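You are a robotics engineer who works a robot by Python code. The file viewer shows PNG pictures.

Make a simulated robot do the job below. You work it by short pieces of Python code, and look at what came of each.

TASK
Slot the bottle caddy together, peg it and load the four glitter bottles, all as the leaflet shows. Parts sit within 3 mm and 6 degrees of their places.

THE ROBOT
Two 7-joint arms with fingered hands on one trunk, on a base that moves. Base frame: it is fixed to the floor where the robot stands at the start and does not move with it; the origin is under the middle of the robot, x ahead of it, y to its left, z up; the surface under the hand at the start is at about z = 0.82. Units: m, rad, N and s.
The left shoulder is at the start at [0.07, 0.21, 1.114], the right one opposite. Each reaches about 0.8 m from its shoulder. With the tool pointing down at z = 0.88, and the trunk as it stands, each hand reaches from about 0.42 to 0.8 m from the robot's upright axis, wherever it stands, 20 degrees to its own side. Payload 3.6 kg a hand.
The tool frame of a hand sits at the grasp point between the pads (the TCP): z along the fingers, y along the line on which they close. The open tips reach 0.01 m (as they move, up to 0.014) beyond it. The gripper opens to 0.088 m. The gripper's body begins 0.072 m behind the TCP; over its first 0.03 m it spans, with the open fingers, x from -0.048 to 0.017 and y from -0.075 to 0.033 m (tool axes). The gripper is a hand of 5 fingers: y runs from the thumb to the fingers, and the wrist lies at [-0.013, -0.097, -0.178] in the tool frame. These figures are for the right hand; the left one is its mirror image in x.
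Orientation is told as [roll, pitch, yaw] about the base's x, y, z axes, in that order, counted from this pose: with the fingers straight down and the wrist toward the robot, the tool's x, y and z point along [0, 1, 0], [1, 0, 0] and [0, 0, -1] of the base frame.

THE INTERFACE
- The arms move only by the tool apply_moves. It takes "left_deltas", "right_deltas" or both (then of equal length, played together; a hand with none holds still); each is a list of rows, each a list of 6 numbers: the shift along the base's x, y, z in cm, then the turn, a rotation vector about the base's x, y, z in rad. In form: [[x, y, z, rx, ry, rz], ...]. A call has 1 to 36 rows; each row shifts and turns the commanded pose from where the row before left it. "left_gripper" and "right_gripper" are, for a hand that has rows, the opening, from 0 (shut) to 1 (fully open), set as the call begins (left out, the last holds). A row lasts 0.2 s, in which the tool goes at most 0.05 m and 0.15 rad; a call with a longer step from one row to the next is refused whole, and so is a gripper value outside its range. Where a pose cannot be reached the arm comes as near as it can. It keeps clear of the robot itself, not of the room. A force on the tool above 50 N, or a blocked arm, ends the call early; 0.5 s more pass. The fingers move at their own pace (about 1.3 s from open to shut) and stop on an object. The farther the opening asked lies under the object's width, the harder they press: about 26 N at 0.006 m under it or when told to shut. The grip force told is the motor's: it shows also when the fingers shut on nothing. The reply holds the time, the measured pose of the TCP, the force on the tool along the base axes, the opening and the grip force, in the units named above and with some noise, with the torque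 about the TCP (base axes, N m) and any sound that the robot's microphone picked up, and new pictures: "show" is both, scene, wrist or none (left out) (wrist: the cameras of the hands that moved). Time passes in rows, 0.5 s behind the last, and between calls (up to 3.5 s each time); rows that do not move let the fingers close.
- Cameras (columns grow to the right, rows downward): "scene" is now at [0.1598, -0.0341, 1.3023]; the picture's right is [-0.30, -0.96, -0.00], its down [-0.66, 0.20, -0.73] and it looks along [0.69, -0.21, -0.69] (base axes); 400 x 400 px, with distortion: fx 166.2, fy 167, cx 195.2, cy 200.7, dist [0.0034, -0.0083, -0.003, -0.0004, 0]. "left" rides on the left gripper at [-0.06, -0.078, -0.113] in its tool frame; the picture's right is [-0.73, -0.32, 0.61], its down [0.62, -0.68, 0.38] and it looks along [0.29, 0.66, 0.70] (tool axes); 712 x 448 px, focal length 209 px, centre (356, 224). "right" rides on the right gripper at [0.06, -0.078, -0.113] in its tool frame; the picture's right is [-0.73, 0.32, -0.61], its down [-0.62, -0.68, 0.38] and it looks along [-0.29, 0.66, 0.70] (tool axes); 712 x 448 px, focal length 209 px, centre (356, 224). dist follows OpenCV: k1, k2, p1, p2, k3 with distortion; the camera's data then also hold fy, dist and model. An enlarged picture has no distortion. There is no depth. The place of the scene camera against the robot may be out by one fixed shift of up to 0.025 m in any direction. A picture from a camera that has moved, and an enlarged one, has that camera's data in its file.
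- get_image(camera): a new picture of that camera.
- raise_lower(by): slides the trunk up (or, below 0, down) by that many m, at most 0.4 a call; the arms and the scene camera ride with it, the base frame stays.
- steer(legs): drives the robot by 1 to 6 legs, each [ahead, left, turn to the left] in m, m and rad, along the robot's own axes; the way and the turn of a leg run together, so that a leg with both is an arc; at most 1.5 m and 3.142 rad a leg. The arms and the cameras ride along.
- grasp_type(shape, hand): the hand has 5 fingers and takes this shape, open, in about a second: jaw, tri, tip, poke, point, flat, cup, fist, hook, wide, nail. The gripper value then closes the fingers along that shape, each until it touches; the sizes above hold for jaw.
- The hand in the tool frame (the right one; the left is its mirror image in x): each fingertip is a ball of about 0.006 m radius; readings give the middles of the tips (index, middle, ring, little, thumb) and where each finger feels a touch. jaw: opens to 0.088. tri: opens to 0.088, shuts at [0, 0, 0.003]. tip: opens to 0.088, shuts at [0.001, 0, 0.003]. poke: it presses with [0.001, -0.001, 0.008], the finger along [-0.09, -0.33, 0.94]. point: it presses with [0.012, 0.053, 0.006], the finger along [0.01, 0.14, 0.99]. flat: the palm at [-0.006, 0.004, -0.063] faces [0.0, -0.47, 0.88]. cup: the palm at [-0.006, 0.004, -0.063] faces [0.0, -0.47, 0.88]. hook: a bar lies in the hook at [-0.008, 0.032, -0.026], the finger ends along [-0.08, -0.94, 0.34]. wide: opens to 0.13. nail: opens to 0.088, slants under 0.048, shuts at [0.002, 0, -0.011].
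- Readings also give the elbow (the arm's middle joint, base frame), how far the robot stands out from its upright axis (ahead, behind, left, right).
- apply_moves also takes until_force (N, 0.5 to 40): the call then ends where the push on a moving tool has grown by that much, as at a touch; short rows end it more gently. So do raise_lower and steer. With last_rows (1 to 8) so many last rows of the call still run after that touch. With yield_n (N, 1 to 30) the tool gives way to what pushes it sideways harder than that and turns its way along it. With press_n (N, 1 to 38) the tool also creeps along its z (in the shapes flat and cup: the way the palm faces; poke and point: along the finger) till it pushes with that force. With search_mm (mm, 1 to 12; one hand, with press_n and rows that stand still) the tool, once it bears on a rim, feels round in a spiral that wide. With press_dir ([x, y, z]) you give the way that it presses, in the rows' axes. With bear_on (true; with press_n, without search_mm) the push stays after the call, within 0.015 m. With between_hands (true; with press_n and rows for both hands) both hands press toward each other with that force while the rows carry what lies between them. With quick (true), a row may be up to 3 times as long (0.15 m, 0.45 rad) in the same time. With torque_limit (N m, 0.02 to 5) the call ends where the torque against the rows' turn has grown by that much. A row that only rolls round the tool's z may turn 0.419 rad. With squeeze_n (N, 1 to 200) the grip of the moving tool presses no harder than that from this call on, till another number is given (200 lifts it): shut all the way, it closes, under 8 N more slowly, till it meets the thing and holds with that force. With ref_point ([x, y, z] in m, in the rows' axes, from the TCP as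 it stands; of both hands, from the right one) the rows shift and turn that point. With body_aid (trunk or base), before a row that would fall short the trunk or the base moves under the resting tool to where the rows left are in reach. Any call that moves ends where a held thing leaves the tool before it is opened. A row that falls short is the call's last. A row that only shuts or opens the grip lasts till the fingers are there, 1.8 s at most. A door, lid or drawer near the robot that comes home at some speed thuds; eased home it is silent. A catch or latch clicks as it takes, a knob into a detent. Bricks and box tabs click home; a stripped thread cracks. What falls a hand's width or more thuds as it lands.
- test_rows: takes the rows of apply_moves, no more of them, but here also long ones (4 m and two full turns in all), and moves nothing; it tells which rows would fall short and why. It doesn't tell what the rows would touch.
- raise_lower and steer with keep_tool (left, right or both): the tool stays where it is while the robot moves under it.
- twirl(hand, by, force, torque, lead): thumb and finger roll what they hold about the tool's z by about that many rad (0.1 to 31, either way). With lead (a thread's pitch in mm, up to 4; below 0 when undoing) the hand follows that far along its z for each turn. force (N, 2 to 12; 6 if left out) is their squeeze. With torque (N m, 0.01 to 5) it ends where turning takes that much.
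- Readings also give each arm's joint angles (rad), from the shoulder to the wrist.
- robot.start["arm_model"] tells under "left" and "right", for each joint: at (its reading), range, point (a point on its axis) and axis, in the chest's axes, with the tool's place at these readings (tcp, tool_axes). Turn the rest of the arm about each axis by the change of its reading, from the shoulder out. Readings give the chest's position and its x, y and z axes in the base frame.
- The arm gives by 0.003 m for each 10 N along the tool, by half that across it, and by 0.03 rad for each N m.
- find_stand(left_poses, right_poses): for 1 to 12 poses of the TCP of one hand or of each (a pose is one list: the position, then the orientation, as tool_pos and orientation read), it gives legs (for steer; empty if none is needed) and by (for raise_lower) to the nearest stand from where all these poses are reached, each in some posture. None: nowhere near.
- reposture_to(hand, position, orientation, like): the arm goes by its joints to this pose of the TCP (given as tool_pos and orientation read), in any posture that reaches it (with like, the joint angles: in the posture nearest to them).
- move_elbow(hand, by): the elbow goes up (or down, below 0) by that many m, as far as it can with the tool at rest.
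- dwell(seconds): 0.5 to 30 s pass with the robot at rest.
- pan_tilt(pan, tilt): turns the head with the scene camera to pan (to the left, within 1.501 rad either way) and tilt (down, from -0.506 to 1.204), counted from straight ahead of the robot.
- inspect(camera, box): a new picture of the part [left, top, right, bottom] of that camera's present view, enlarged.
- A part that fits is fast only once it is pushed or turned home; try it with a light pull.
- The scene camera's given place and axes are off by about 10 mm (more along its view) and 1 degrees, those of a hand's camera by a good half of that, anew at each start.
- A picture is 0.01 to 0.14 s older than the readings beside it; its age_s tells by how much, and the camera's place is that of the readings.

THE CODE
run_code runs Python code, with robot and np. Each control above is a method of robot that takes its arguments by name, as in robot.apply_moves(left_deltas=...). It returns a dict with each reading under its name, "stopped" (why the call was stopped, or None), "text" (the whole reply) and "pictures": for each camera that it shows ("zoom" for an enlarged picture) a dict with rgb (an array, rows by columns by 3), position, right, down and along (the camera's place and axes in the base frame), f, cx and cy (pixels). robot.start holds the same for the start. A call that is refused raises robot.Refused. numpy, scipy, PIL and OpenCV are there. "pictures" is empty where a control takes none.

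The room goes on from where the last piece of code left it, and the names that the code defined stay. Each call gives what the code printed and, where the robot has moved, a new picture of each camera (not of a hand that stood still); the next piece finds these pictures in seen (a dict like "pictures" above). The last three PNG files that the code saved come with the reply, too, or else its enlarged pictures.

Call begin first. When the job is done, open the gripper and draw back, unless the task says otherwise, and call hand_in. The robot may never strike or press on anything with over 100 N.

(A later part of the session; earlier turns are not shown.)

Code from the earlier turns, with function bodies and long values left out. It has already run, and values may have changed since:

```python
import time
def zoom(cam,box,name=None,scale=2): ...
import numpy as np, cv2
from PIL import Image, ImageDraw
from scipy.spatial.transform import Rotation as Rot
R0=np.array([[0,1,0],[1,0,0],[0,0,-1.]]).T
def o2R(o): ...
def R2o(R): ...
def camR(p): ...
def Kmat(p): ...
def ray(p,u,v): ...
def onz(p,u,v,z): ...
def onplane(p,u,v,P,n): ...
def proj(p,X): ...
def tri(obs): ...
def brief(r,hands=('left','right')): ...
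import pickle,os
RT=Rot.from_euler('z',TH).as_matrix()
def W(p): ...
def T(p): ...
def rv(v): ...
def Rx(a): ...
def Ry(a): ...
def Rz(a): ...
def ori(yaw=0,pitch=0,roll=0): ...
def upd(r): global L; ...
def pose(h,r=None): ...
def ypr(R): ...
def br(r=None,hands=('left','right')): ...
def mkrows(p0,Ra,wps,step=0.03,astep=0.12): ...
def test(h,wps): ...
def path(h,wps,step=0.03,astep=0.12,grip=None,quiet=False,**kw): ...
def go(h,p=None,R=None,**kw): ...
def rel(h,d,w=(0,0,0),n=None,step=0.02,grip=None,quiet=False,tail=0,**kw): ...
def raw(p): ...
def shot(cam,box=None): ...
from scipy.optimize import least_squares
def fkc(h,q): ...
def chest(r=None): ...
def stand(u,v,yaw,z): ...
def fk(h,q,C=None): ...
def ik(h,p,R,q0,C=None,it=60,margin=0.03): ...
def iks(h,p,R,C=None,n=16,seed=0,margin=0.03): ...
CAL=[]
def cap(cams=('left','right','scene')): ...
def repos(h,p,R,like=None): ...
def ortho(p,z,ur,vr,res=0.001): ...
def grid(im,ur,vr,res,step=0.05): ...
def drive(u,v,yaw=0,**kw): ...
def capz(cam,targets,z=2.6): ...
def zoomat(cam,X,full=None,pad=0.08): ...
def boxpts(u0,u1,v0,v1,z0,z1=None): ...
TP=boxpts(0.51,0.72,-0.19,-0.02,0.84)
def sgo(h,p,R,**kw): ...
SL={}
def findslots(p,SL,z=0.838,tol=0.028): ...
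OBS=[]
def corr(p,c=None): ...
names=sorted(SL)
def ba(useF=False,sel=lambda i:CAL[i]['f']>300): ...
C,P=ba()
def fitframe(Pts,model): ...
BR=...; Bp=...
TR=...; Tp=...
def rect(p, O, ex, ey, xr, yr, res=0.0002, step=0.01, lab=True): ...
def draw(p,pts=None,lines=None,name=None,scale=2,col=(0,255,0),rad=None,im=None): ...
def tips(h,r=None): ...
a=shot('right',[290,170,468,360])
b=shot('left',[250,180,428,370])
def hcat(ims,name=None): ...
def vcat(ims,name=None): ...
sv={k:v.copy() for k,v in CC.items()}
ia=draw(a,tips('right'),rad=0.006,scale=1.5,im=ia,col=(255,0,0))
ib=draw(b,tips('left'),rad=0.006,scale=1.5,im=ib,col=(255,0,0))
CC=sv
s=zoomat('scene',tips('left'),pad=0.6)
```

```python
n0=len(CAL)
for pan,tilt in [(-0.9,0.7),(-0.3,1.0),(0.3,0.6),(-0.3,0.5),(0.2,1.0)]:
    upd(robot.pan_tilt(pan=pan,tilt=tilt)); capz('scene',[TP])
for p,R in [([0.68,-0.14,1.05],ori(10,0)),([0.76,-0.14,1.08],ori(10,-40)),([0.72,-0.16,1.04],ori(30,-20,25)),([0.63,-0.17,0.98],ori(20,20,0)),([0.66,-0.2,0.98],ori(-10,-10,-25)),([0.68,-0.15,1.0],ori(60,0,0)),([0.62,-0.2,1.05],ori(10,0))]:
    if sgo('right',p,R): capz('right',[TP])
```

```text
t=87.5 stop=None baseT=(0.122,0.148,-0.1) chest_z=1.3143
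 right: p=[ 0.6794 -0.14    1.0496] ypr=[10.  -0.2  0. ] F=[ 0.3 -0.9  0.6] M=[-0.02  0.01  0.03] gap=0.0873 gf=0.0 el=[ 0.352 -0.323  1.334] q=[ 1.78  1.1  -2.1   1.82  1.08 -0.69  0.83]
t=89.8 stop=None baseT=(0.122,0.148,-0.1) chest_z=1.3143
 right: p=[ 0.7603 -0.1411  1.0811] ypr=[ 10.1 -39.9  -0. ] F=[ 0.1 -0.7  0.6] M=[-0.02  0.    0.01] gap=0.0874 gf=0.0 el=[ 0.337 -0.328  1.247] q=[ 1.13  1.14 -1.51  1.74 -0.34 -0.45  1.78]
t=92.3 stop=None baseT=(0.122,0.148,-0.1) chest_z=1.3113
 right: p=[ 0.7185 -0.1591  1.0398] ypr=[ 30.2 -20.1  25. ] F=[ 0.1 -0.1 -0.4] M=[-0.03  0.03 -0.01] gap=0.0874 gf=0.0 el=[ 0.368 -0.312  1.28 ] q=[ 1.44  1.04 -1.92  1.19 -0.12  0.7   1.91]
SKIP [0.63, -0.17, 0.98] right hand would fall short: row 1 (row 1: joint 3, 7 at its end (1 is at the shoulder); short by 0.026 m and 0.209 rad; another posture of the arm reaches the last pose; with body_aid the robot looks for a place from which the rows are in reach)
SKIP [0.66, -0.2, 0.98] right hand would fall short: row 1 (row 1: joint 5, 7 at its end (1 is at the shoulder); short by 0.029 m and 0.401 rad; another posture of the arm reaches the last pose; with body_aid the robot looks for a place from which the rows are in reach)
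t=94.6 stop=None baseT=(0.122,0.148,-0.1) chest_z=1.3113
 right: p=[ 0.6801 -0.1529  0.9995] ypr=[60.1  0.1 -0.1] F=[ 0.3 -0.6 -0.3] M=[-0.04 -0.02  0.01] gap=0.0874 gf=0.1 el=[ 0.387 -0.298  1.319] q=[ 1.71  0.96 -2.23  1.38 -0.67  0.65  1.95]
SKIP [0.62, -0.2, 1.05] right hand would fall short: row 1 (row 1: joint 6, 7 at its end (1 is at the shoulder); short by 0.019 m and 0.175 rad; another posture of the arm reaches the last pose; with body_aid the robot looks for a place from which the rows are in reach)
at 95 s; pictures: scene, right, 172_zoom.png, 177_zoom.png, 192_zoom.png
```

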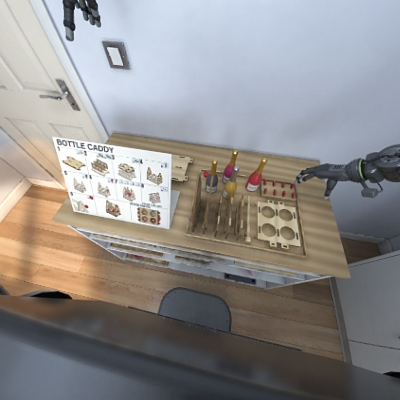

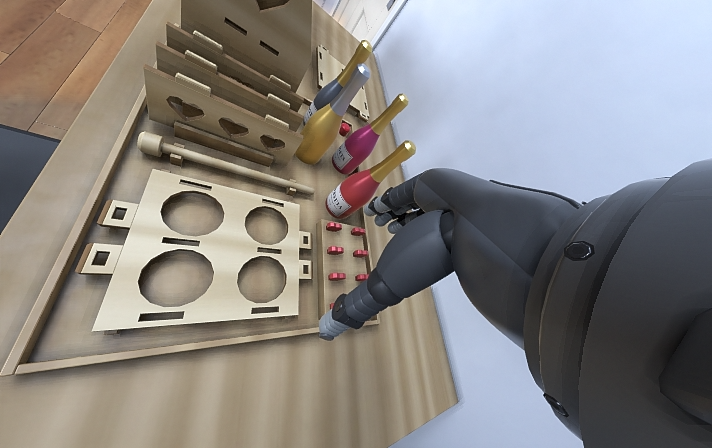

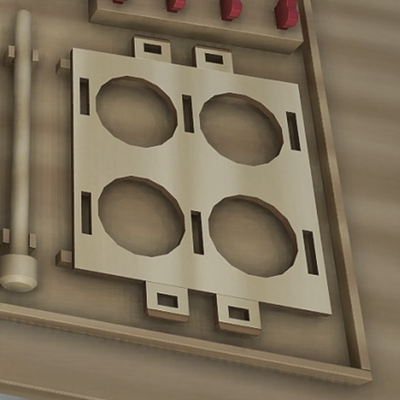

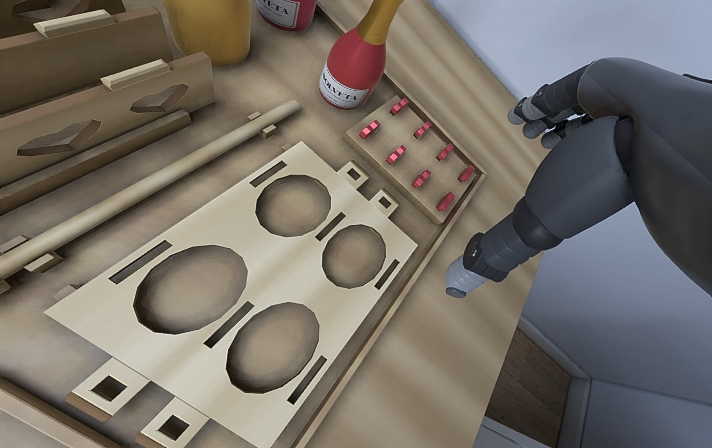

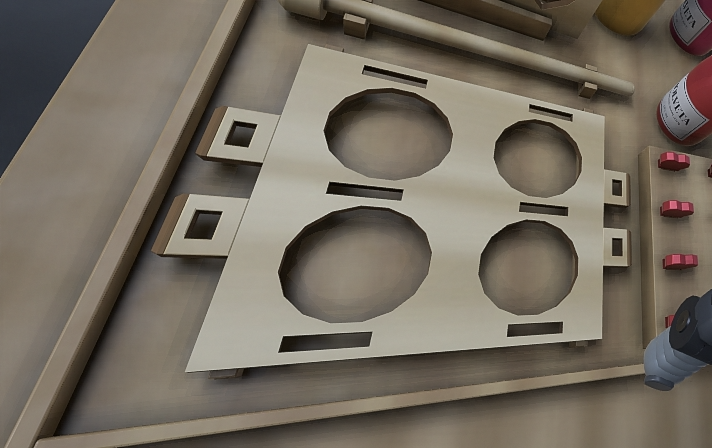

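```python
open('/workdir/e.py','w').write('''
def polyseg(pts,closed=True):
    pts=np.array(pts,float); n=len(pts)
    return [(pts[i],pts[(i+1)%n]) for i in range(n if closed else n-1)]
def rectxy(cx,cy,w,h,z=0): return [[cx-w/2,cy-h/2,z],[cx+w/2,cy-h/2,z],[cx+w/2,cy+h/2,z],[cx-w/2,cy+h/2,z]]
def sample(segs,ds=0.003,trim=0.001):
    P=[];D=[]
    for a,b in segs:
        a=np.array(a,float);b=np.array(b,float);l=np.linalg.norm(b-a); d=(b-a)/l
        n=max(1,int(round((l-2*trim)/ds)))
        for t in (np.arange(n)+0.5)/n*(l-2*trim)+trim: P.append(a+d*t);D.append(d)
    return np.array(P),np.array(D)
def gray(p):
    if '_g' not in p: p['_g']=cv2.GaussianBlur(p['rgb'].astype(np.float32),(0,0),0.7)
    return p['_g']
def search(p,pc,X,D,rng,thr=4,mask=None):
    Xb=X@RT.T; dep=(Xb-pc['position'])@pc['along']
    q=proj(pc,Xb); t=proj(pc,Xb+D@RT.T*1e-4)-q; t/=np.linalg.norm(t,axis=1)[:,None]+1e-12; n=np.c_[-t[:,1],t[:,0]]
    H,Wd=p['rgb'].shape[:2]; rp=np.clip(rng*pc['f']/np.maximum(dep,0.02),1.5,40)
    ok=(dep>0.02)&(q[:,0]>3)&(q[:,0]<Wd-4)&(q[:,1]>3)&(q[:,1]<H-4)
    if mask is not None: ok&=mask
    m=int(np.ceil(rp[ok].max()))+2 if ok.any() else 3
    s=np.arange(-m,m+0.01,0.5); G=gray(p); pr=0
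    for o in (-1.5,0,1.5):
        c=(q[:,None]+n[:,None]*s[None,:,None]+t[:,None]*o).astype(np.float32)
        pr=pr+cv2.remap(G,np.ascontiguousarray(c[...,0]),np.ascontiguousarray(c[...,1]),cv2.INTER_LINEAR,borderMode=cv2.BORDER_REPLICATE)/3
    g=np.linalg.norm(pr[:,2:]-pr[:,:-2],axis=2)/np.sqrt(3); s2=s[1:-1]
    lm=np.zeros_like(g,bool); lm[:,1:-1]=(g[:,1:-1]>=g[:,:-2])&(g[:,1:-1]>=g[:,2:])
    sc=np.where(lm&(np.abs(s2)[None]<=rp[:,None]),g*np.exp(-0.5*(s2[None]/rp[:,None])**2),0)
    k=np.clip(sc.argmax(1),1,len(s2)-2); i=np.arange(len(k)); ok&=(sc[i,k]>0)&(g[i,k]>thr)
    a,b,c=g[i,k-1],g[i,k],g[i,k+1]; off=s2[k]+0.5*np.clip(0.5*(a-c)/(a-2*b+c-1e-9),-1,1)
    return ok,q+n*off[:,None],n,dep/pc['f']
def xf(x,p0,R0_): return p0+x[:3],rv(x[3:6])@R0_
def fitpose(ims,segs,p0,R0_,free=(1,1,1,1,1,1),rngs=(0.004,0.002,0.001,0.0007),thr=4,vis=None,prior=(0.02,0.2),verbose=True,ds=0.003):
    # ims: pictures; segs: edges in the part's frame (or a function of picture and pose)
    p,R=np.array(p0,float),np.array(R0_,float); free=np.array(free,bool); pcs=[corr(i) for i in ims]
    for rng in rngs:
        cs=[]
        for im,pc in zip(ims,pcs):
            sg=segs(R.T@(T(pc['position'])-p)) if callable(segs) else segs
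            Xl,Dl=sample(sg,ds); X=p+Xl@R.T
            ok,q,n,sc=search(im,pc,X,Dl@R.T,rng,thr,None if vis is None else vis(pc,X))
            if ok.any(): cs.append((pc,Xl[ok],q[ok],n[ok],sc[ok],len(ok)))
        def f(y):
            x=np.zeros(6);x[free]=y; pp,RR=xf(x,p,R)
            e=[((proj(pc,(pp+Xl@RR.T)@RT.T)-q)*n).sum(1)*sc*1000 for pc,Xl,q,n,sc,_ in cs]
            return np.concatenate(e+[(pp-p0)/prior[0]*0.3,Rot.from_matrix(RR@R0_.T).as_rotvec()/prior[1]*0.3])
        s=least_squares(f,np.zeros(free.sum()),loss='cauchy',f_scale=max(rng*1000/4,0.2),x_scale=np.array([1,1,1,10,10,10.])[free]*1e-3,diff_step=None)
        x=np.zeros(6);x[free]=s.x; p,R=xf(x,p,R)
    if verbose:
        e=s.fun[:-6]; sd=np.sqrt(np.diag(np.linalg.pinv(s.jac.T@s.jac)))*0.3
        print(' fit p',p.round(4),'ypr',np.degrees(Rot.from_matrix(R).as_euler('xyz'))[::-1].round(2),'n',[(len(c[1]),c[5]) for c in cs],'med',np.median(np.abs(e)).round(3),'sd',(sd*np.array([1e3]*3+[57.3]*3)[free]).round(2))
    return p,R
def showfit(im,segs,p,R,name=None,scale=2,col=(0,255,0),base=None):
    sg=segs(R.T@(T(corr(im)['position'])-p)) if callable(segs) else segs
    return draw(im,lines=[[p+R@a,p+R@b] for a,b in sg],name=name,scale=scale,col=col,im=base)
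# caddy frame: x across the walls, y along the walls, z up, origin in the middle of the plate's top face
def platesegs(taby,holes=False):
    s=[]
    for x in(-.072,0,.072):
        for y in(-.045,.045): s+=polyseg(rectxy(x,y,.0066,.0306))
    s+=[(np.array([x,-.085,0]),np.array([x,.085,0])) for x in(-.08,.08)]
    for sy in(-1,1):
        xs=[-.08,-taby-.013,-taby+.013,taby-.013,taby+.013,.08]
        for a,b in((0,1),(2,3),(4,5)): s.append((np.array([xs[a],sy*.085,0]),np.array([xs[b],sy*.085,0])))
        for x in(-taby,taby):
            s+=polyseg(rectxy(x,sy*.0953,.0126,.0076))
            s+=polyseg([[x-.013,sy*.085,0],[x-.013,sy*.103,0],[x+.013,sy*.103,0],[x+.013,sy*.085,0]],False)
    return s
BASE=platesegs(.058); TOP=platesegs(.022)
''')
exec(open('/workdir/e.py').read())
TR=TR@Rz(90)
res=[]
for i,p in enumerate(CAL):
    if p['cam']=='scene' or (p['f']<300 and i<n0): continue
    for nm,sg,pp,RR in (('B',BASE,Bp,BR),('T',TOP,Tp,TR)):
        q=proj(corr(p),W(pp))[0]
        if 150<q[0]<560 and 100<q[1]<350 and (p['f']>300 or nm=='T'):
            print(i,p['cam'],nm,end=''); a,b=fitpose([p],sg,pp,RR); res.append((i,nm,a,b))
```

```text
17 right B fit p [0.8135 0.4093 0.8381] ypr [ 0.83 -0.32  0.06] n [(442, 442)] med 0.051 sd [0.09 0.13 0.24 0.05 0.05 0.02]
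18 right T fit p [ 0.6135 -0.1021  0.8388] ypr [91.26  0.02 -0.26] n [(442, 442)] med 0.08 sd [0.03 0.06 0.18 0.08 0.11 0.03]
20 left B fit p [0.8143 0.4095 0.8388] ypr [ 0.7  -0.15  0.2 ] n [(442, 442)] med 0.08 sd [0.06 0.04 0.22 0.13 0.09 0.03]
22 right B fit p [0.8145 0.4093 0.8385] ypr [ 0.81 -0.12  0.27] n [(442, 442)] med 0.061 sd [0.08 0.14 0.21 0.04 0.05 0.02]
25 right B fit p [0.8149 0.4096 0.8377] ypr [ 0.79 -0.25 -0.09] n [(442, 442)] med 0.065 sd [0.1  0.14 0.2  0.03 0.04 0.02]
26 right T fit p [ 0.6145 -0.1019  0.8396] ypr [91.22  0.08 -0.25] n [(382, 442)] med 0.077 sd [0.04 0.05 0.16 0.1  0.11 0.03]
28 right T fit p [ 0.6134 -0.1026  0.8372] ypr [91.17  0.05 -0.21] n [(442, 442)] med 0.072 sd [0.04 0.03 0.15 0.08 0.11 0.03]
30 right B fit p [0.8143 0.4088 0.8386] ypr [ 0.75 -0.13  0.19] n [(417, 442)] med 0.061 sd [0.14 0.31 0.25 0.03 0.04 0.03]
31 right T fit p [ 0.6134 -0.1026  0.8382] ypr [91.2  -0.16 -0.07] n [(421, 442)] med 0.065 sd [0.04 0.03 0.16 0.13 0.11 0.02]
33 right B fit p [0.8146 0.4093 0.8382] ypr [ 0.83 -0.22  0.01] n [(442, 442)] med 0.054 sd [0.13 0.2  0.23 0.03 0.04 0.02]
34 right T fit p [ 0.6145 -0.1023  0.8392] ypr [91.28  0.07 -0.23] n [(442, 442)] med 0.06 sd [0.04 0.03 0.17 0.14 0.12 0.02]
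36 left B fit p [0.8149 0.411  0.8411] ypr [ 0.67 -0.23 -0.01] n [(442, 442)] med 0.09 sd [0.05 0.04 0.19 0.12 0.08 0.03]
37 left T fit p [ 0.6145 -0.0992  0.8412] ypr [91.18  0.09 -0.22] n [(376, 442)] med 0.127 sd [0.04 0.23 0.23 0.04 0.06 0.04]
39 left B fit p [0.8153 0.41   0.8403] ypr [ 0.7  -0.56  0.25] n [(311, 442)] med 0.109 sd [0.05 0.06 0.22 0.18 0.17 0.04]
41 left B fit p [0.8142 0.4103 0.8405] ypr [ 0.76 -0.49  0.13] n [(281, 442)] med 0.104 sd [0.31 0.05 1.19 0.19 0.39 0.05]
42 left T fit p [ 0.614  -0.0999  0.8411] ypr [91.22 -0.03 -0.21] n [(442, 442)] med 0.134 sd [0.05 0.17 0.23 0.04 0.07 0.04]
44 left B fit p [0.8141 0.41   0.8388] ypr [ 0.64  0.02 -0.15] n [(395, 442)] med 0.1 sd [0.08 0.04 0.21 0.11 0.07 0.03]
45 left T fit p [ 0.6133 -0.1002  0.8409] ypr [91.13  0.28 -0.05] n [(442, 442)] med 0.113 sd [0.04 0.18 0.22 0.04 0.07 0.04]
47 left B fit p [0.8136 0.4102 0.8392] ypr [ 0.68 -0.18  0.17] n [(442, 442)] med 0.079 sd [0.05 0.04 0.18 0.12 0.08 0.03]
58 right T fit p [ 0.6139 -0.1004  0.8382] ypr [91.25  0.03 -0.28] n [(432, 442)] med 0.099 sd [0.05 0.04 0.08 0.12 0.11 0.02]
59 right T fit p [ 0.6139 -0.1006  0.8382] ypr [91.24  0.07 -0.22] n [(433, 442)] med 0.07 sd [0.05 0.03 0.08 0.11 0.1  0.02]
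62 right T fit p [ 0.6135 -0.103   0.8384] ypr [91.23 -0.41 -0.23] n [(442, 442)] med 0.129 sd [0.05 0.04 0.11 0.08 0.09 0.03]
63 right T fit p [ 0.6138 -0.1033  0.8385] ypr [91.2  -0.31 -0.21] n [(442, 442)] med 0.068 sd [0.04 0.03 0.09 0.07 0.07 0.03]
at 95 s; pictures: none, as the robot has not moved
```

```python
def corr(p,c=None):
    c=CC[p['cam']] if c is None else c
    R=camR(p); U,_,Vt=np.linalg.svd(R); R=U@Vt
    R2=R@rv(c[:3]); q={k:v for k,v in p.items() if k not in('cam',)}; q['position']=np.array(p['position'])+R@c[3:6]
    if len(c)>7:
        h=p['L']['robot x, y, heading'][2] if 'L' in p else L['robot x, y, heading'][2]
        q['position']=q['position']+rv([0,0,h])@c[7:10]
    q['right'],q['down'],q['along']=R2.T
    q['f']=p['f']*(1+c[6]); q['cx']=p['cx']+PXO; q['cy']=p['cy']+PXO
    if 'fy' in p: q['fy']=p['fy']*(1+c[6])
    return q
PXO=0.
CC['scene']=np.zeros(10)
# scene camera: first a rough fix from the slots
CS=[]
SLp={n:(P[n]) for n in P}
for i,p in enumerate(CAL):
    if i>=n0 and p['cam']=='scene' and p['f']>300:
        o=findslots(p,{n:v+np.array([0.025,0,0]) for n,v in SLp.items()},tol=0.035); print(i,round(p['f']),{n:(T(onz(p,*uv,0.838))-P[n]).round(3)[:2] for n,uv in o.items()})
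        CS+=[(i,n,uv) for n,uv in o.items()]
def f(x):
    c=np.r_[x[:6],0,x[6:]]; out=[]
    for i,n,uv in CS:
        o,d=ray(corr(CAL[i],c),*uv); X=W(P[n]); out+=list(((X-o)-d*np.dot(X-o,d))*1000)
    return np.r_[out,x[:3]/0.017*0.5,x[3:]/0.012*0.5]
s=least_squares(f,np.zeros(9),loss='soft_l1'); print(s.x,np.abs(s.fun).max()); CC['scene']=np.r_[s.x[:6],0,s.x[6:]]
```

```text
49 893 {'t21': array([ 0.032, -0.008]), 't11': array([ 0.032, -0.005]), 't01': array([ 0.031, -0.002]), 't20': array([ 0.027, -0.008]), 't10': array([ 0.027, -0.005]), 't00': array([ 0.027, -0.002])}
51 992 {'t21': array([ 0.024, -0.011]), 't11': array([ 0.025, -0.008]), 't01': array([ 0.025, -0.005]), 't20': array([ 0.019, -0.009]), 't10': array([ 0.02 , -0.007]), 't00': array([ 0.02 , -0.004])}
53 623 {'t21': array([ 0.012, -0.003]), 't11': array([ 0.012, -0.002]), 't01': array([ 0.013, -0.001]), 't20': array([ 0.009, -0.003]), 't10': array([ 0.01 , -0.002]), 't00': array([ 0.01 , -0.001])}
55 824 {'t21': array([ 0.022, -0.003]), 't11': array([ 0.021, -0.001]), 't01': array([0.022, 0.001]), 't20': array([ 0.018, -0.003]), 't10': array([ 0.018, -0.001]), 't00': array([0.018, 0.001])}
57 985 {'t21': array([ 0.015, -0.01 ]), 't11': array([ 0.016, -0.008]), 't01': array([ 0.017, -0.006]), 't20': array([ 0.012, -0.009]), 't10': array([ 0.013, -0.007]), 't00': array([ 0.013, -0.005])}
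[-0.0138  0.0085 -0.0108  0.0012 -0.0072  0.0071 -0.0072  0.0056 -0.0189] 0.7866523762045526
at 95 s; pictures: none, as the robot has not moved
```

```python
def collect():
    CO=[]
    for i,p in enumerate(CAL):
        if (p['f']<300 and (i<n0 or p['cam']=='scene')): continue
        for nm,sg,pp,RR in (('B',BASE,Bp,BR),('T',TOP,Tp,TR)):
            pc=corr(p); q=proj(pc,W(pp))[0]; H,Wd=p['rgb'].shape[:2]
            if 0.15*Wd<q[0]<0.85*Wd and 0.15*H<q[1]<0.85*H and (p['f']>300 or nm=='T') and np.dot(W(pp)-pc['position'],pc['along'])>0:
                a,b=fitpose([p],sg,pp,RR,verbose=False)
                Xl,Dl=sample(sg,0.003); ok,qq,n,sc=search(p,pc,a+Xl@b.T,Dl@b.T,0.0007)
                e=((proj(pc,(a+Xl@b.T)@RT.T)-qq)*n).sum(1)*sc*1000; ok&=np.abs(e)<0.35
                if ok.sum()>250: CO.append((i,nm,Xl[ok][::3],qq[ok][::3],n[ok][::3],sc[ok][::3]))
    return CO
CO=collect(); print([(c[0],c[1]) for c in CO])
shots=sorted(set(CAL[c[0]]['L']['time'] for c in CO)); 
keys=sorted(set((CAL[c[0]]['L']['time'],CAL[c[0]]['cam']) for c in CO))
def jc(useF):
    def unpack(x):
        C={'left':np.r_[x[0:6],x[21]*useF],'right':np.r_[x[6:12],x[22]*useF],'scene':np.r_[x[12:18],x[23]*useF,x[18:21]]}
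        return C,{'B':xf(x[25:31],Bp,BR),'T':xf(x[31:37],Tp,TR)},x[37:].reshape(-1,6)
    def f(x):
        global PXO
        C,PP,N=unpack(x); PXO=x[24]*100; out=[]
        for i,nm,Xl,q,n,sc in CO:
            p=CAL[i]; c=C[p['cam']].copy(); c[:6]+=N[keys.index((p['L']['time'],p['cam']))]
            a,b=PP[nm]; out.append(((proj(corr(p,c),(a+Xl@b.T)@RT.T)-q)*n).sum(1)*sc*1000/0.3)
        return np.concatenate(out+[(N/np.array([.0012]*3+[.0004]*3)).ravel(),x[:25]/0.02])
    x0=np.r_[CC['left'][:6],CC['right'][:6],CC['scene'][:6],CC['scene'][7:],np.zeros(16+6*len(keys))]
    s=least_squares(f,x0,method='lm',x_scale=1e-3); C,PP,N=unpack(s.x); f(s.x)
    sd=np.sqrt(np.diag(np.linalg.inv(s.jac.T@s.jac)))
    print(C,'pxo',PXO,'cost',s.cost); print('sd',sd[:25]); print('noise',N.std(0))
    for k,(a,b) in PP.items(): print(k,a,np.degrees(Rot.from_matrix(b).as_euler('xyz'))[::-1])
    for h in('left','right'):
        p=[c for c in CAL if c['cam']==h][-1]; pp,R=pose(h,p['L']); print(h,R.T@(T(corr(p,C[h])['position'])-pp))
    return C,PP,PXO
t0=time.time(); J0=jc(0); J1=jc(1); print(time.time()-t0)
```

```text
[(17, 'B'), (18, 'T'), (20, 'B'), (22, 'B'), (25, 'B'), (26, 'T'), (28, 'T'), (30, 'B'), (31, 'T'), (33, 'B'), (34, 'T'), (36, 'B'), (37, 'T'), (39, 'B'), (42, 'T'), (44, 'B'), (45, 'T'), (47, 'B'), (49, 'T'), (51, 'T'), (53, 'T'), (55, 'T'), (57, 'T'), (58, 'T'), (59, 'T'), (62, 'T'), (63, 'T')]
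{'left': array([ 0.0117, -0.0077, -0.0008,  0.0016, -0.0019,  0.0043,  0.    ]), 'right': array([ 0.001 , -0.0019,  0.0064, -0.0046,  0.0053, -0.0035,  0.    ]), 'scene': array([-0.0145,  0.0079, -0.012 ,  0.0009, -0.0078,  0.0066,  0.    , -0.0039,  0.006 , -0.0183])} pxo -0.5471248553446169 cost 358.0600890511988
sd [0.001  0.0009 0.0009 0.0007 0.0006 0.0007 0.0009 0.0009 0.0009 0.0008 0.0005 0.0007 0.0011 0.001  0.001  0.0007 0.001  0.0012 0.0008 0.0009 0.0018 0.02
 0.02   0.02   0.0005]
noise [0.0008 0.0007 0.0006 0.0003 0.0003 0.0004]
B [0.8152 0.4098 0.84  ] [0.8286 0.0828 0.0439]
T [ 0.6157 -0.1015  0.8403] [91.2699  0.0663 -0.0006]
left [-0.0611 -0.0746 -0.1092]
right [ 0.0615 -0.0837 -0.1122]
{'left': array([ 0.0116, -0.0077, -0.0007,  0.0014, -0.002 ,  0.0049, -0.0017]), 'right': array([ 0.001 , -0.0018,  0.0063, -0.0045,  0.0052, -0.0039,  0.0005]), 'scene': array([-0.0142,  0.008 , -0.0121,  0.0009, -0.0078,  0.0065,  0.    , -0.0041,  0.0061, -0.0182])} pxo -0.5274897135558392 cost 352.5577129197129
sd [0.001  0.0009 0.0009 0.0007 0.0006 0.0008 0.0009 0.0009 0.0009 0.0008 0.0005 0.0007 0.0011 0.001  0.001  0.0007 0.0011 0.0012 0.0008 0.0009 0.0019 0.0005
 0.0005 0.001  0.0005]
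noise [0.0007 0.0007 0.0006 0.0003 0.0003 0.0004]
B [0.8152 0.4098 0.8401] [0.8303 0.0845 0.0428]
T [ 0.6157 -0.1015  0.8405] [91.2733  0.0824 -0.0205]
left [-0.0609 -0.0741 -0.109 ]
right [ 0.0616 -0.0839 -0.1125]
11.661073923110962
at 95 s; pictures: none, as the robot has not moved
```

```python
CC=J0[0]; PXO=-0.5
Bp,BR=J0[1]['B']; Tp,TR=J0[1]['T']
BR=Rz(0.83); TR=Rz(91.27)
pickle.dump((CC,Bp,BR,Tp,TR),open('/workdir/cal.pk','wb'))
a=shot('right',[290,170,468,360]); b=shot('left',[250,180,428,370])
ia=draw(a,tips('right'),rad=0.006,scale=1.2); ib=draw(b,tips('left'),rad=0.006,scale=1.2)
s=zoomat('scene',tips('right'),pad=0.4); ic=draw(s,tips('right'),rad=0.006)
hcat([vcat([ia,ib]),ic],'a.png')
w=zoomat('right',boxpts(0.5,0.7,0.0,0.25,0.83,0.93)); Image.fromarray(w['rgb']).resize((1424,896),Image.LANCZOS).save('b.png')
br()
```

```text
t=95.1 stop=None baseT=(0.122,0.148,-0.1) chest_z=1.3113
 left: p=[0.7005 0.5013 1.3498] ypr=[ 0.1 -0.1 15.1] F=[-0.2  0.   0. ] M=[-0.02  0.   -0.01] gap=0.0875 gf=0.1 el=[0.34  0.585 1.452] q=[ 2.4   0.92 -2.09  1.52  1.52 -1.31  0.46]
 right: p=[ 0.68   -0.1532  0.9995] ypr=[60.1  0.2 -0. ] F=[-0.1  1.5 -0.5] M=[0.01 0.   0.  ] gap=0.0874 gf=0.1 el=[ 0.387 -0.298  1.319] q=[ 1.71  0.96 -2.23  1.37 -0.66  0.66  1.95]
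  | left_mean force: [-0.38, -0.14, 0.08]
  | right_mean force: [-0.18, -0.07, 0.2]
at 95 s; pictures: a.png, b.png
```

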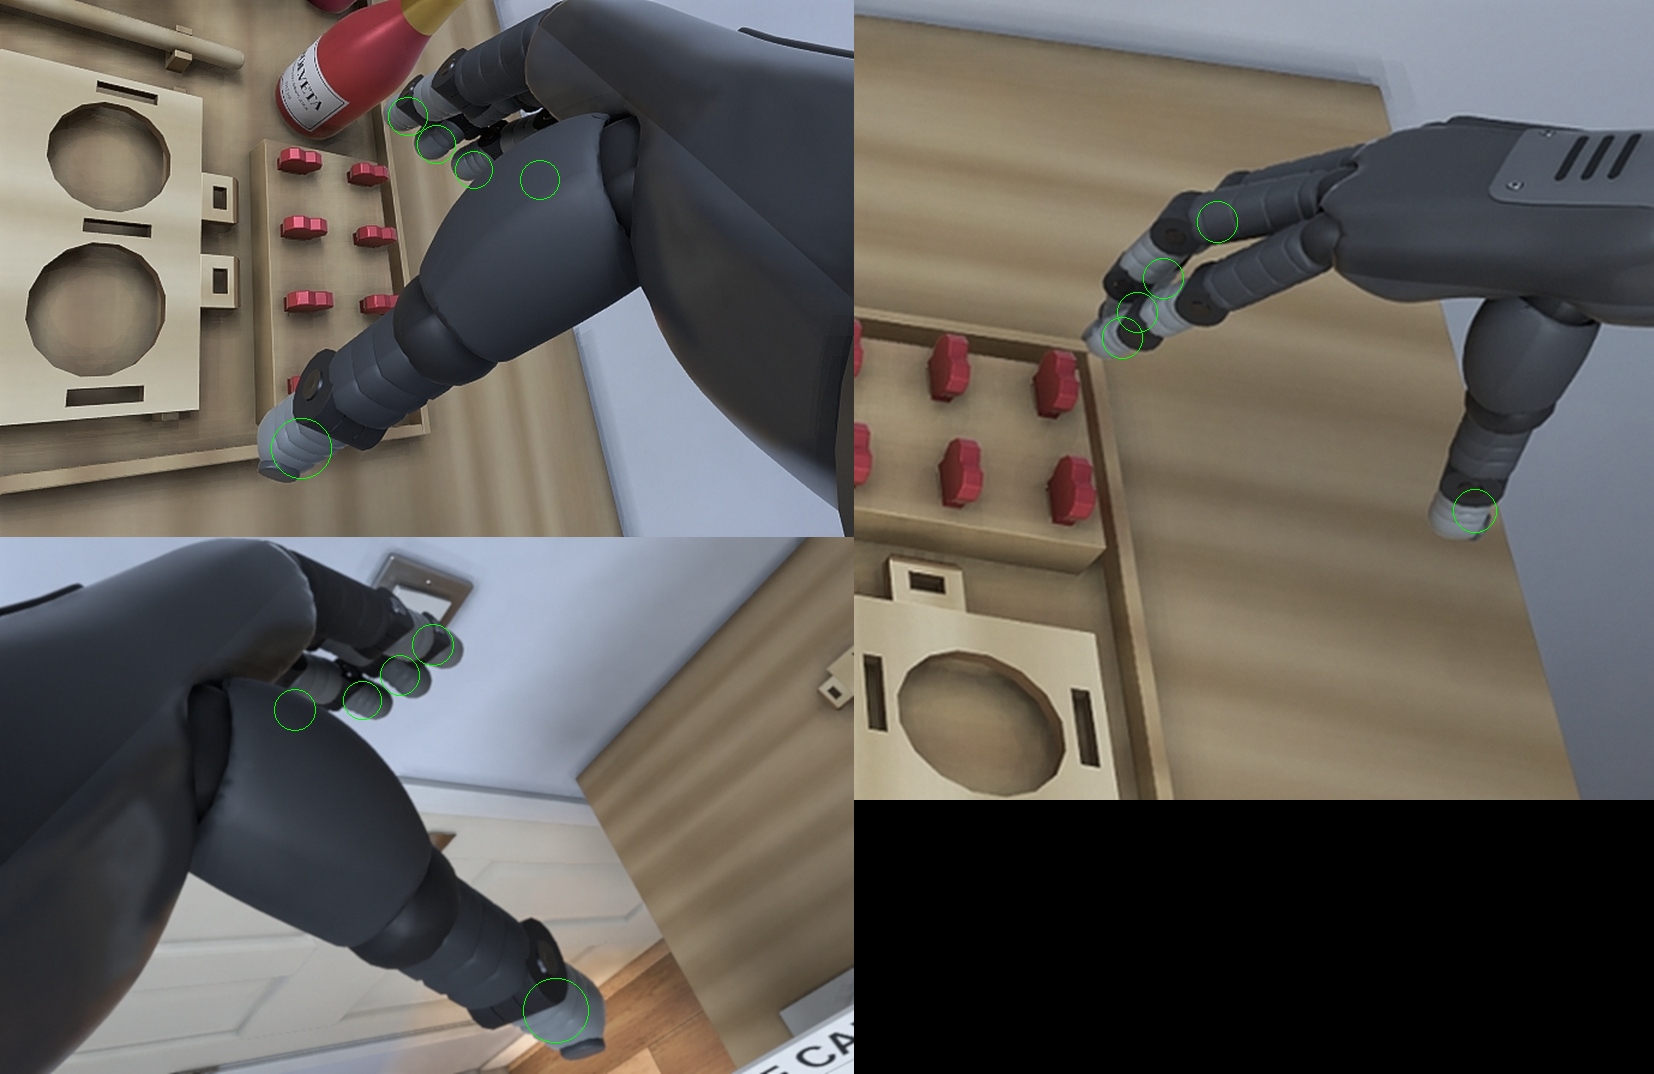

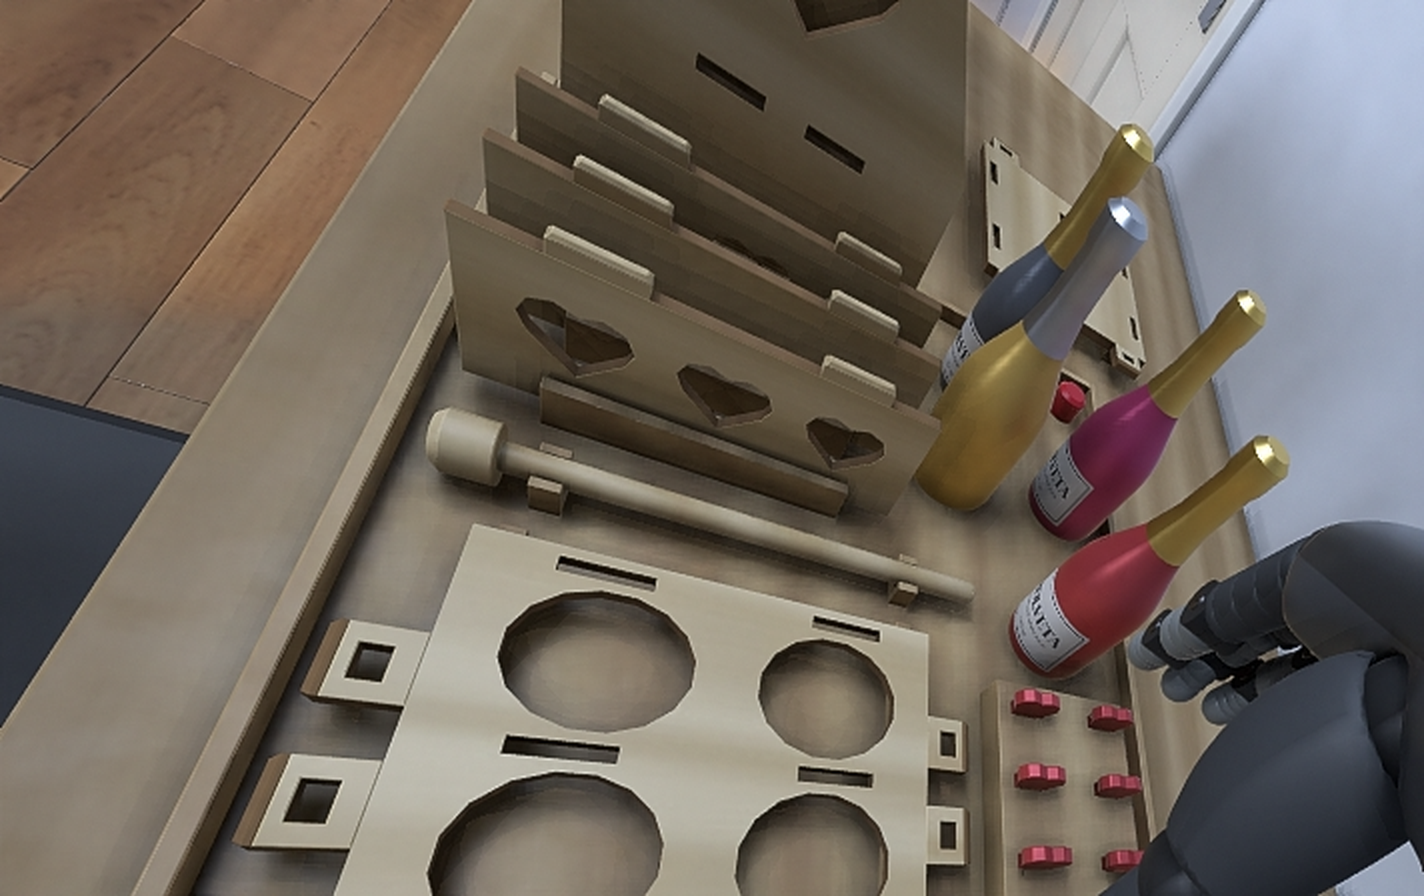

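```python
WAL=boxpts(0.5,0.7,0.05,0.15,0.825,0.91); END=boxpts(0.5,0.69,0.19,0.24,0.825,1.1); ROD=boxpts(0.5,0.75,0.0,0.03,0.83,0.85); PEG=boxpts(0.74,0.84,-0.2,-0.04,0.84,0.87); BOT=boxpts(0.69,0.84,-0.02,0.24,0.825,1.03)
V={}
def views(tag,cam,**tg):
    r=upd(robot.dwell(seconds=0.5)); Lr={k:v for k,v in r.items() if k not in('pictures','text')}
    full=shot(cam); full['L']=Lr; V[tag]=full
    for k,X in tg.items():
        p=zoomat(cam,X,full)
        if p is not None: p['L']=Lr; V[tag+k]=p
views('a','right',wal=WAL,end=END,rod=ROD,peg=PEG,bot=BOT)
upd(robot.pan_tilt(pan=-0.2,tilt=0.9)); views('s','scene',wal=WAL,end=END,rod=ROD,peg=PEG,bot=BOT)
go('right',[0.66,-0.15,1.2],ori(60))
q=iks('right',[0.66,-0.1,1.22],ori(50,-10),n=30); print([x[1].round(2) for x in q[:6]])
q=[x[1] for x in q if x[1][5]<0 and x[1][4]>0][0]
repos('right',[0.66,-0.1,1.22],ori(50,-10),q)
views('b','right',wal=WAL,end=END,rod=ROD,peg=PEG,bot=BOT)
sgo('right',[0.66,0.02,1.1],ori(75,-15)); views('c','right',wal=WAL,end=END,rod=ROD,bot=BOT)
print(V.keys())
```

```text
t=99.4 stop=None baseT=(0.122,0.148,-0.1) chest_z=1.3136
 right: p=[ 0.6605 -0.1478  1.2007] ypr=[60.  -0.3 -0.1] F=[0.2 1.1 0.9] M=[0.04 0.01 0.02] gap=0.0874 gf=0.0 el=[ 0.337 -0.327  1.384] q=[ 2.08  1.11 -2.06  1.56 -0.91  1.04  2.36]
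[array([ 1.79,  1.2 , -1.65,  1.77,  1.96, -0.91, -0.39]), array([ 1.67,  1.2 , -1.49,  1.77,  1.91, -0.95, -0.37]), array([-0.7 ,  2.1 ,  0.63,  1.77,  2.42, -0.63, -0.66]), array([-0.7 ,  2.1 ,  0.63,  1.77,  2.42, -0.63, -0.66]), array([ 1.62,  1.2 , -1.43,  1.77,  1.89, -0.97, -0.36]), array([ 1.61,  1.2 , -1.41,  1.77,  1.88, -0.97, -0.36])]
t=102.9 stop=None baseT=(0.122,0.148,-0.1) chest_z=1.3118
 right: p=[ 0.6598 -0.0999  1.2201] ypr=[50.2 -9.9 -0.2] F=[ 0.1 -0.1  0. ] M=[0.03 0.01 0.01] gap=0.0874 gf=0.0 el=[ 0.328 -0.338  1.332] q=[ 1.7   1.2  -1.51  1.78  1.91 -0.95 -0.36]
t=105.9 stop=None baseT=(0.122,0.148,-0.1) chest_z=1.3135
 right: p=[0.6616 0.0204 1.1008] ypr=[ 75.  -15.2   0.2] F=[ 0.  -0.5 -1.4] M=[-0.01 -0.04 -0.01] gap=0.0874 gf=0.1 el=[ 0.396 -0.29   1.278] q=[ 1.4   0.92 -1.53  1.65  2.12 -0.78 -0.9 ]
dict_keys(['a', 'awal', 'arod', 'apeg', 'abot', 's', 'swal', 'send', 'srod', 'speg', 'sbot', 'b', 'bwal', 'bend', 'brod', 'bpeg', 'bbot', 'c', 'cwal', 'cend', 'crod', 'cbot'])
at 106 s; pictures: scene, right, 229_zoom.png, 230_zoom.png, 231_zoom.png
```

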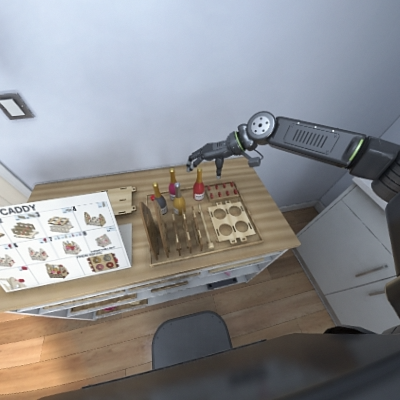

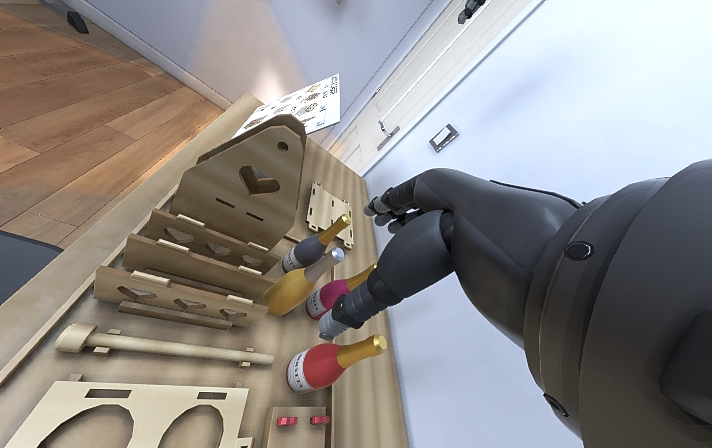

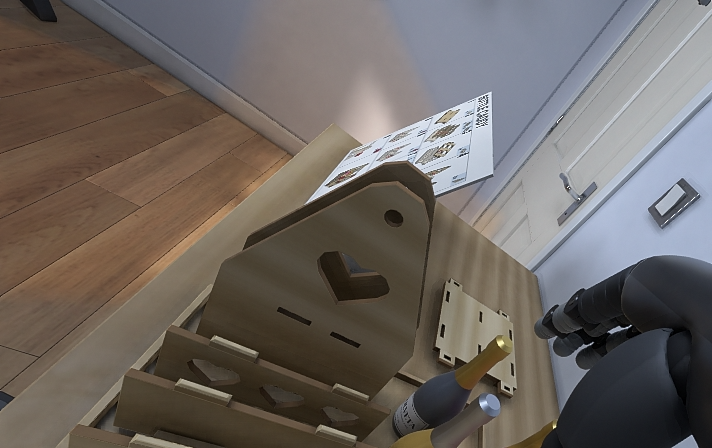

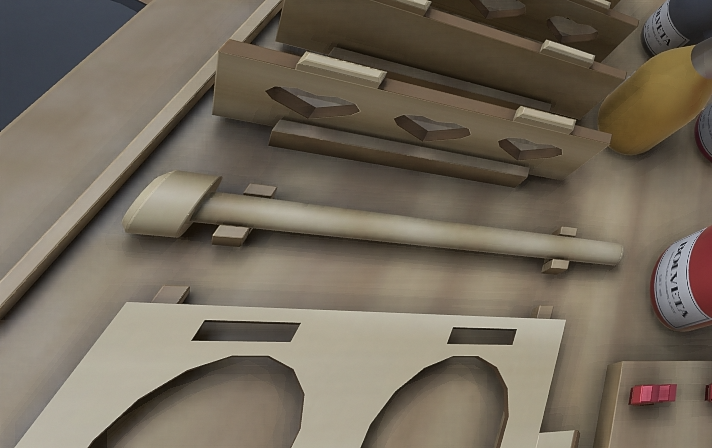

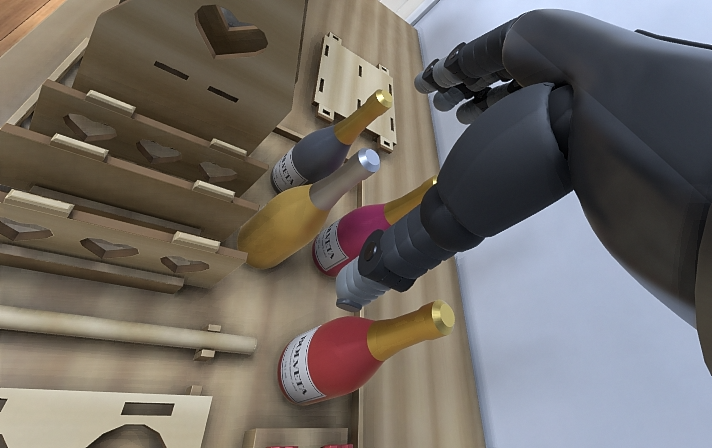

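```python
def tr(*obs):
    X,e=tri([(corr(p),u,v) for p,u,v in obs]); return T(X),e
print('wall corner',tr((V['awal'],446/2,213/2),(V['crod'],218,54)))
print('wall corner far',tr((V['awal'],938/2,430/2),(V['crod'],609,148)))
print('end slot1',tr((V['awal'],731/2,81/2),(V['cend'],294,316)))
print('end slot2',tr((V['awal'],835/2,149/2),(V['cend'],345,339)))
ex=Rz(1.27)@[1,0,0]; ey=Rz(1.27)@[0,1,0]; ez=np.array([0,0,1.])
Image.fromarray(V['bend']['rgb']).resize((1424,896),Image.LANCZOS).save('a.png')
Image.fromarray(V['swal']['rgb']).resize((900,900),Image.LANCZOS).save('b.png')
Image.fromarray(V['send']['rgb']).resize((900,900),Image.LANCZOS).save('c.png')
```

```text
wall corner (array([0.5231, 0.0298, 0.9467]), [3.9, 3.9])
wall corner far (array([0.6296, 0.0122, 0.9774]), [19.3, 19.3])
end slot1 (array([0.5611, 0.1724, 0.9264]), [6.8, 6.8])
end slot2 (array([0.5951, 0.1599, 0.9367]), [14.1, 14.1])
at 106 s; pictures: a.png, b.png, c.png
```

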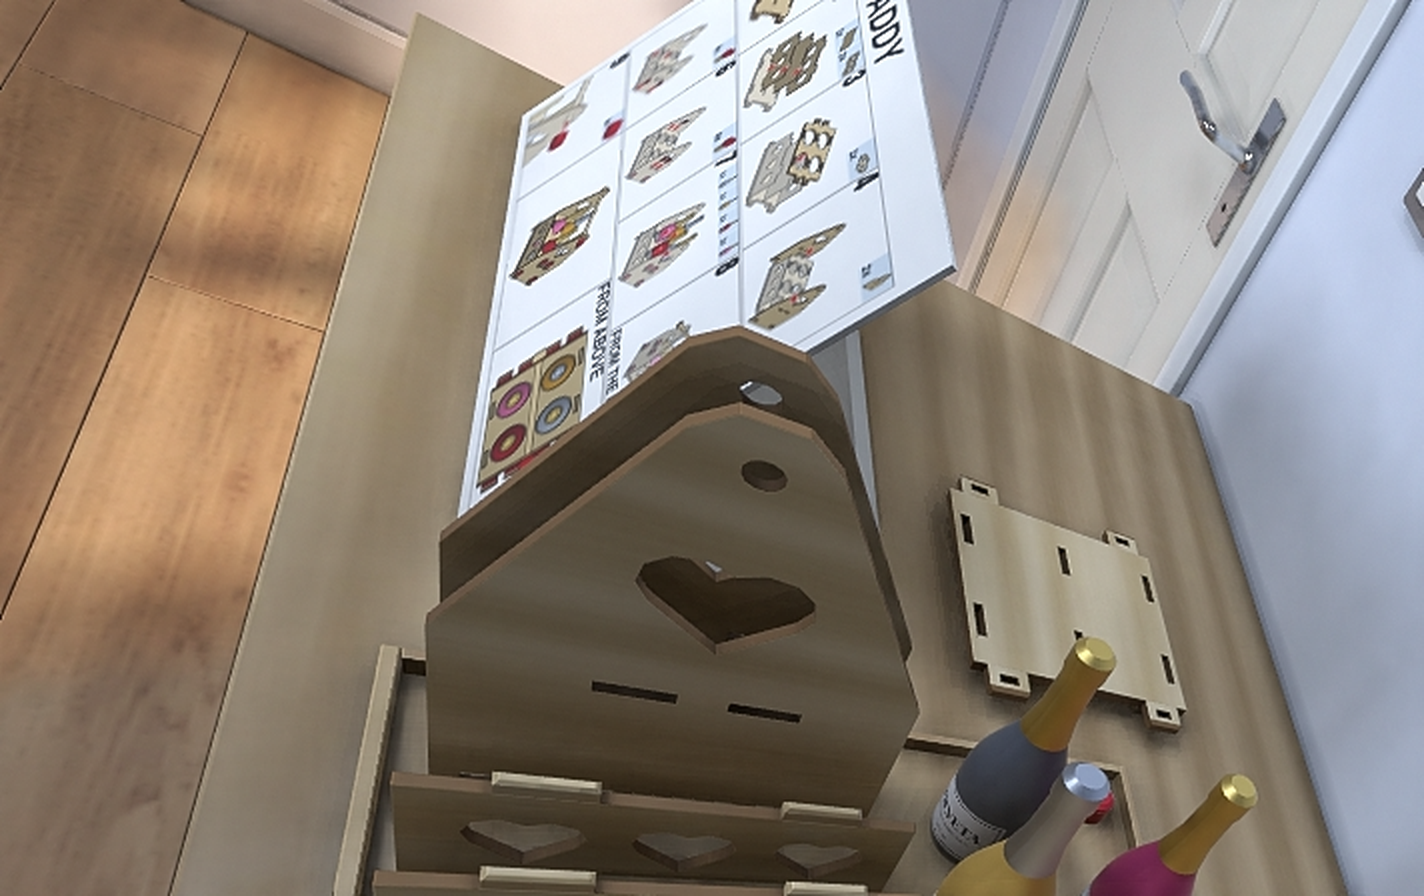

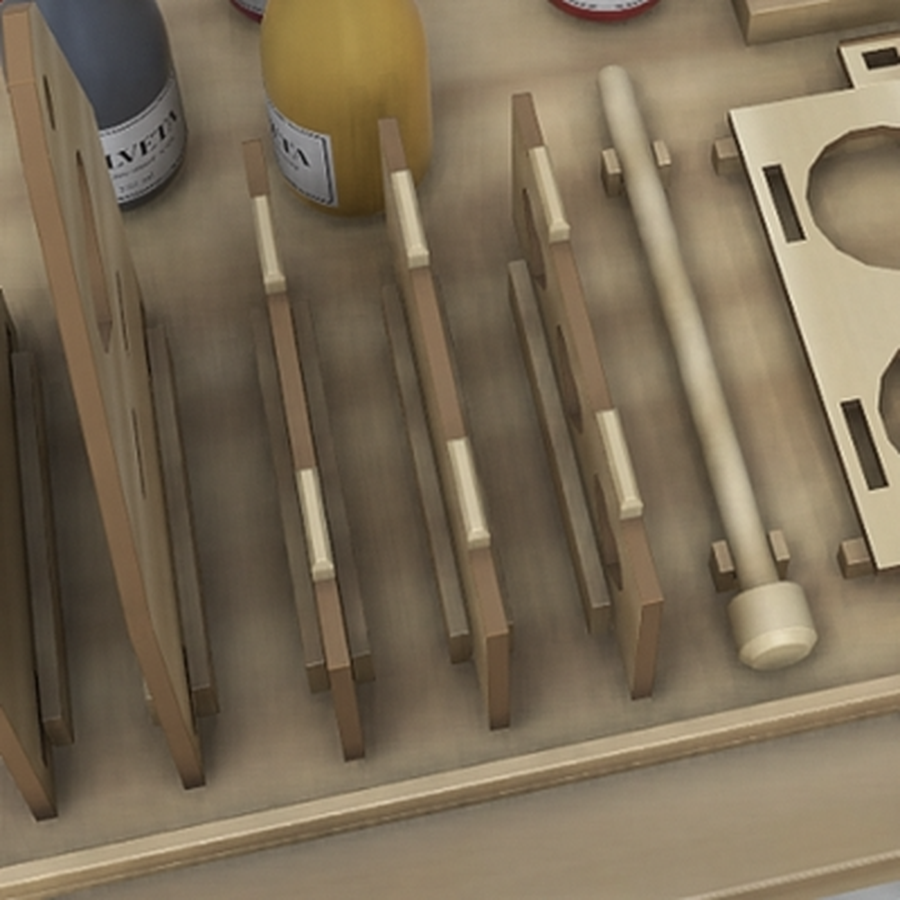

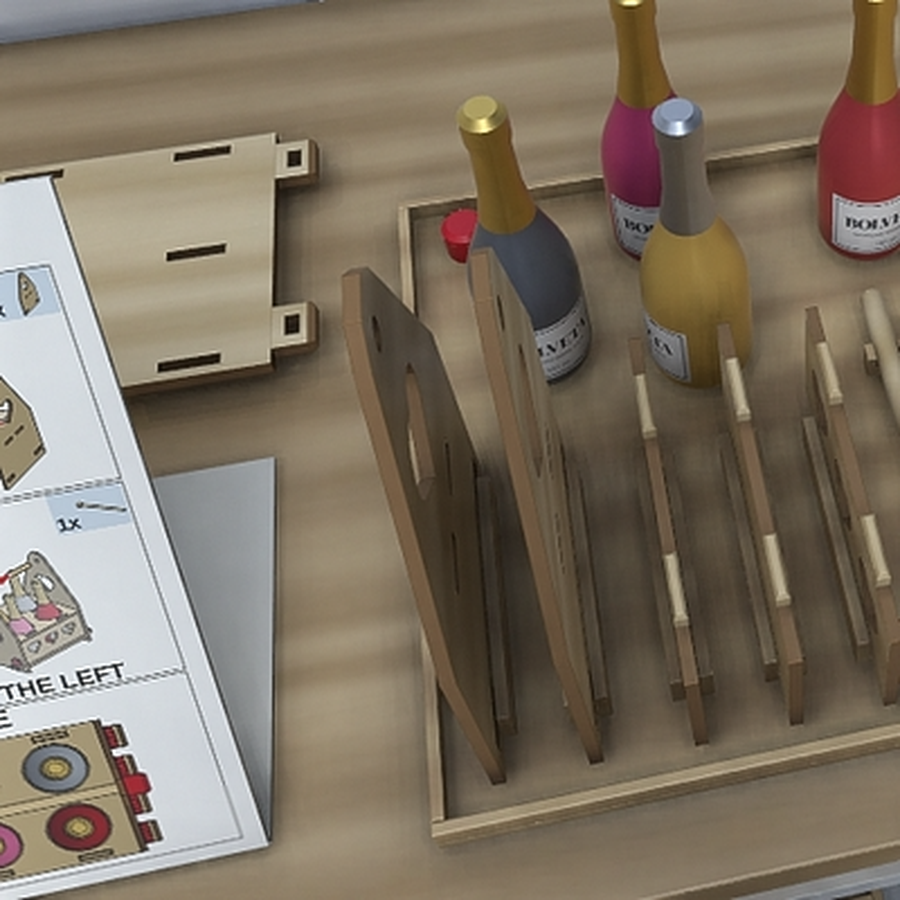

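```python
def px(u,v,s): return (u/s-0.5,v/s-0.5)
print('wall corner',tr((w,*px(446,213,2)),(V['crod'],218,54),(V['swal'],*px(663,601,2.25))))
print('wall corner far',tr((w,*px(938,430,2)),(V['crod'],609,148),(V['swal'],*px(531,94,2.25))))
print('end slot1',tr((w,*px(731,81,2)),(V['cend'],294,316),(V['bend'],*px(635,692,2))))
print('end slot2',tr((w,*px(835,149,2)),(V['cend'],345,339),(V['bend'],*px(765,713,2))))
print('end hole',tr((V['cend'],393,218),(V['bend'],*px(764,476,2))))
print('leaf TR',tr((V['cend'],493,176),(V['bend'],*px(956,268,2)),(V['send'],*px(54,178,2.25))))
print('leaf BR',tr((CAL[16],95,222),(V['send'],*px(266,846,2.25))))
print('leaf foot',tr((CAL[17],261,430),(V['send'],*px(275,458,2.25))))
print('leaf TL',tr((CAL[19],369,413),(CAL[46],409,393)))
print('tray BL',tr((CAL[20],533,68),(V['send'],*px(399,207,2.25))))
print('tray FL',tr((V['bend'],*px(381,646,2)),(V['send'],*px(432,825,2.25))))
print('cap top',tr((CAL[20],638,57),(CAL[16],266.5,198.5)))
```

```text
wall corner (array([0.5077, 0.05  , 0.8994]), [0.6, 0.8, 0.3])
wall corner far (array([0.6762, 0.0531, 0.9003]), [1.8, 2.3, 0.9])
end slot1 (array([0.5666, 0.1804, 0.9202]), [0.3, 1.2, 0.9])
end slot2 (array([0.6104, 0.1818, 0.9199]), [0.1, 1.1, 1.0])
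end hole (array([0.5887, 0.1824, 1.0502]), [0.9, 0.9])
leaf TR (array([0.6524, 0.3249, 1.0802]), [1.5, 1.3, 0.4])
leaf BR (array([0.5024, 0.3249, 0.8182]), [0.6, 0.6])
leaf foot (array([0.6914, 0.3254, 0.8208]), [0.4, 0.4])
leaf TL (array([0.6401, 0.7233, 1.1047]), [0.2, 0.2])
tray BL (array([0.8359, 0.2604, 0.8304]), [0.1, 0.1])
tray FL (array([0.4888, 0.25  , 0.8383]), [2.4, 2.4])
cap top (array([0.8073, 0.2232, 0.8387]), [0.2, 0.2])
at 106 s; pictures: none, as the robot has not moved
```

```python
Ow=np.array([0.592,0.0516,0.82]); Oe=np.array([0.5885,0.1815,0.82])
vcat([rect(w,Ow,ex,ez,(-0.1,0.1),(-0.005,0.095)),rect(V['cwal'],Ow,ex,ez,(-0.1,0.1),(-0.005,0.095))],'a.png')
hcat([rect(V['cend'],Oe,ex,ez,(-0.1,0.1),(-0.005,0.275),res=0.00028),rect(V['bend'],Oe,ex,ez,(-0.1,0.1),(-0.005,0.275),res=0.00028)],'b.png')
Image.fromarray(V['apeg']['rgb']).resize((1424,896),Image.LANCZOS).save('c.png')
```

```text
at 106 s; pictures: a.png, b.png, c.png
```

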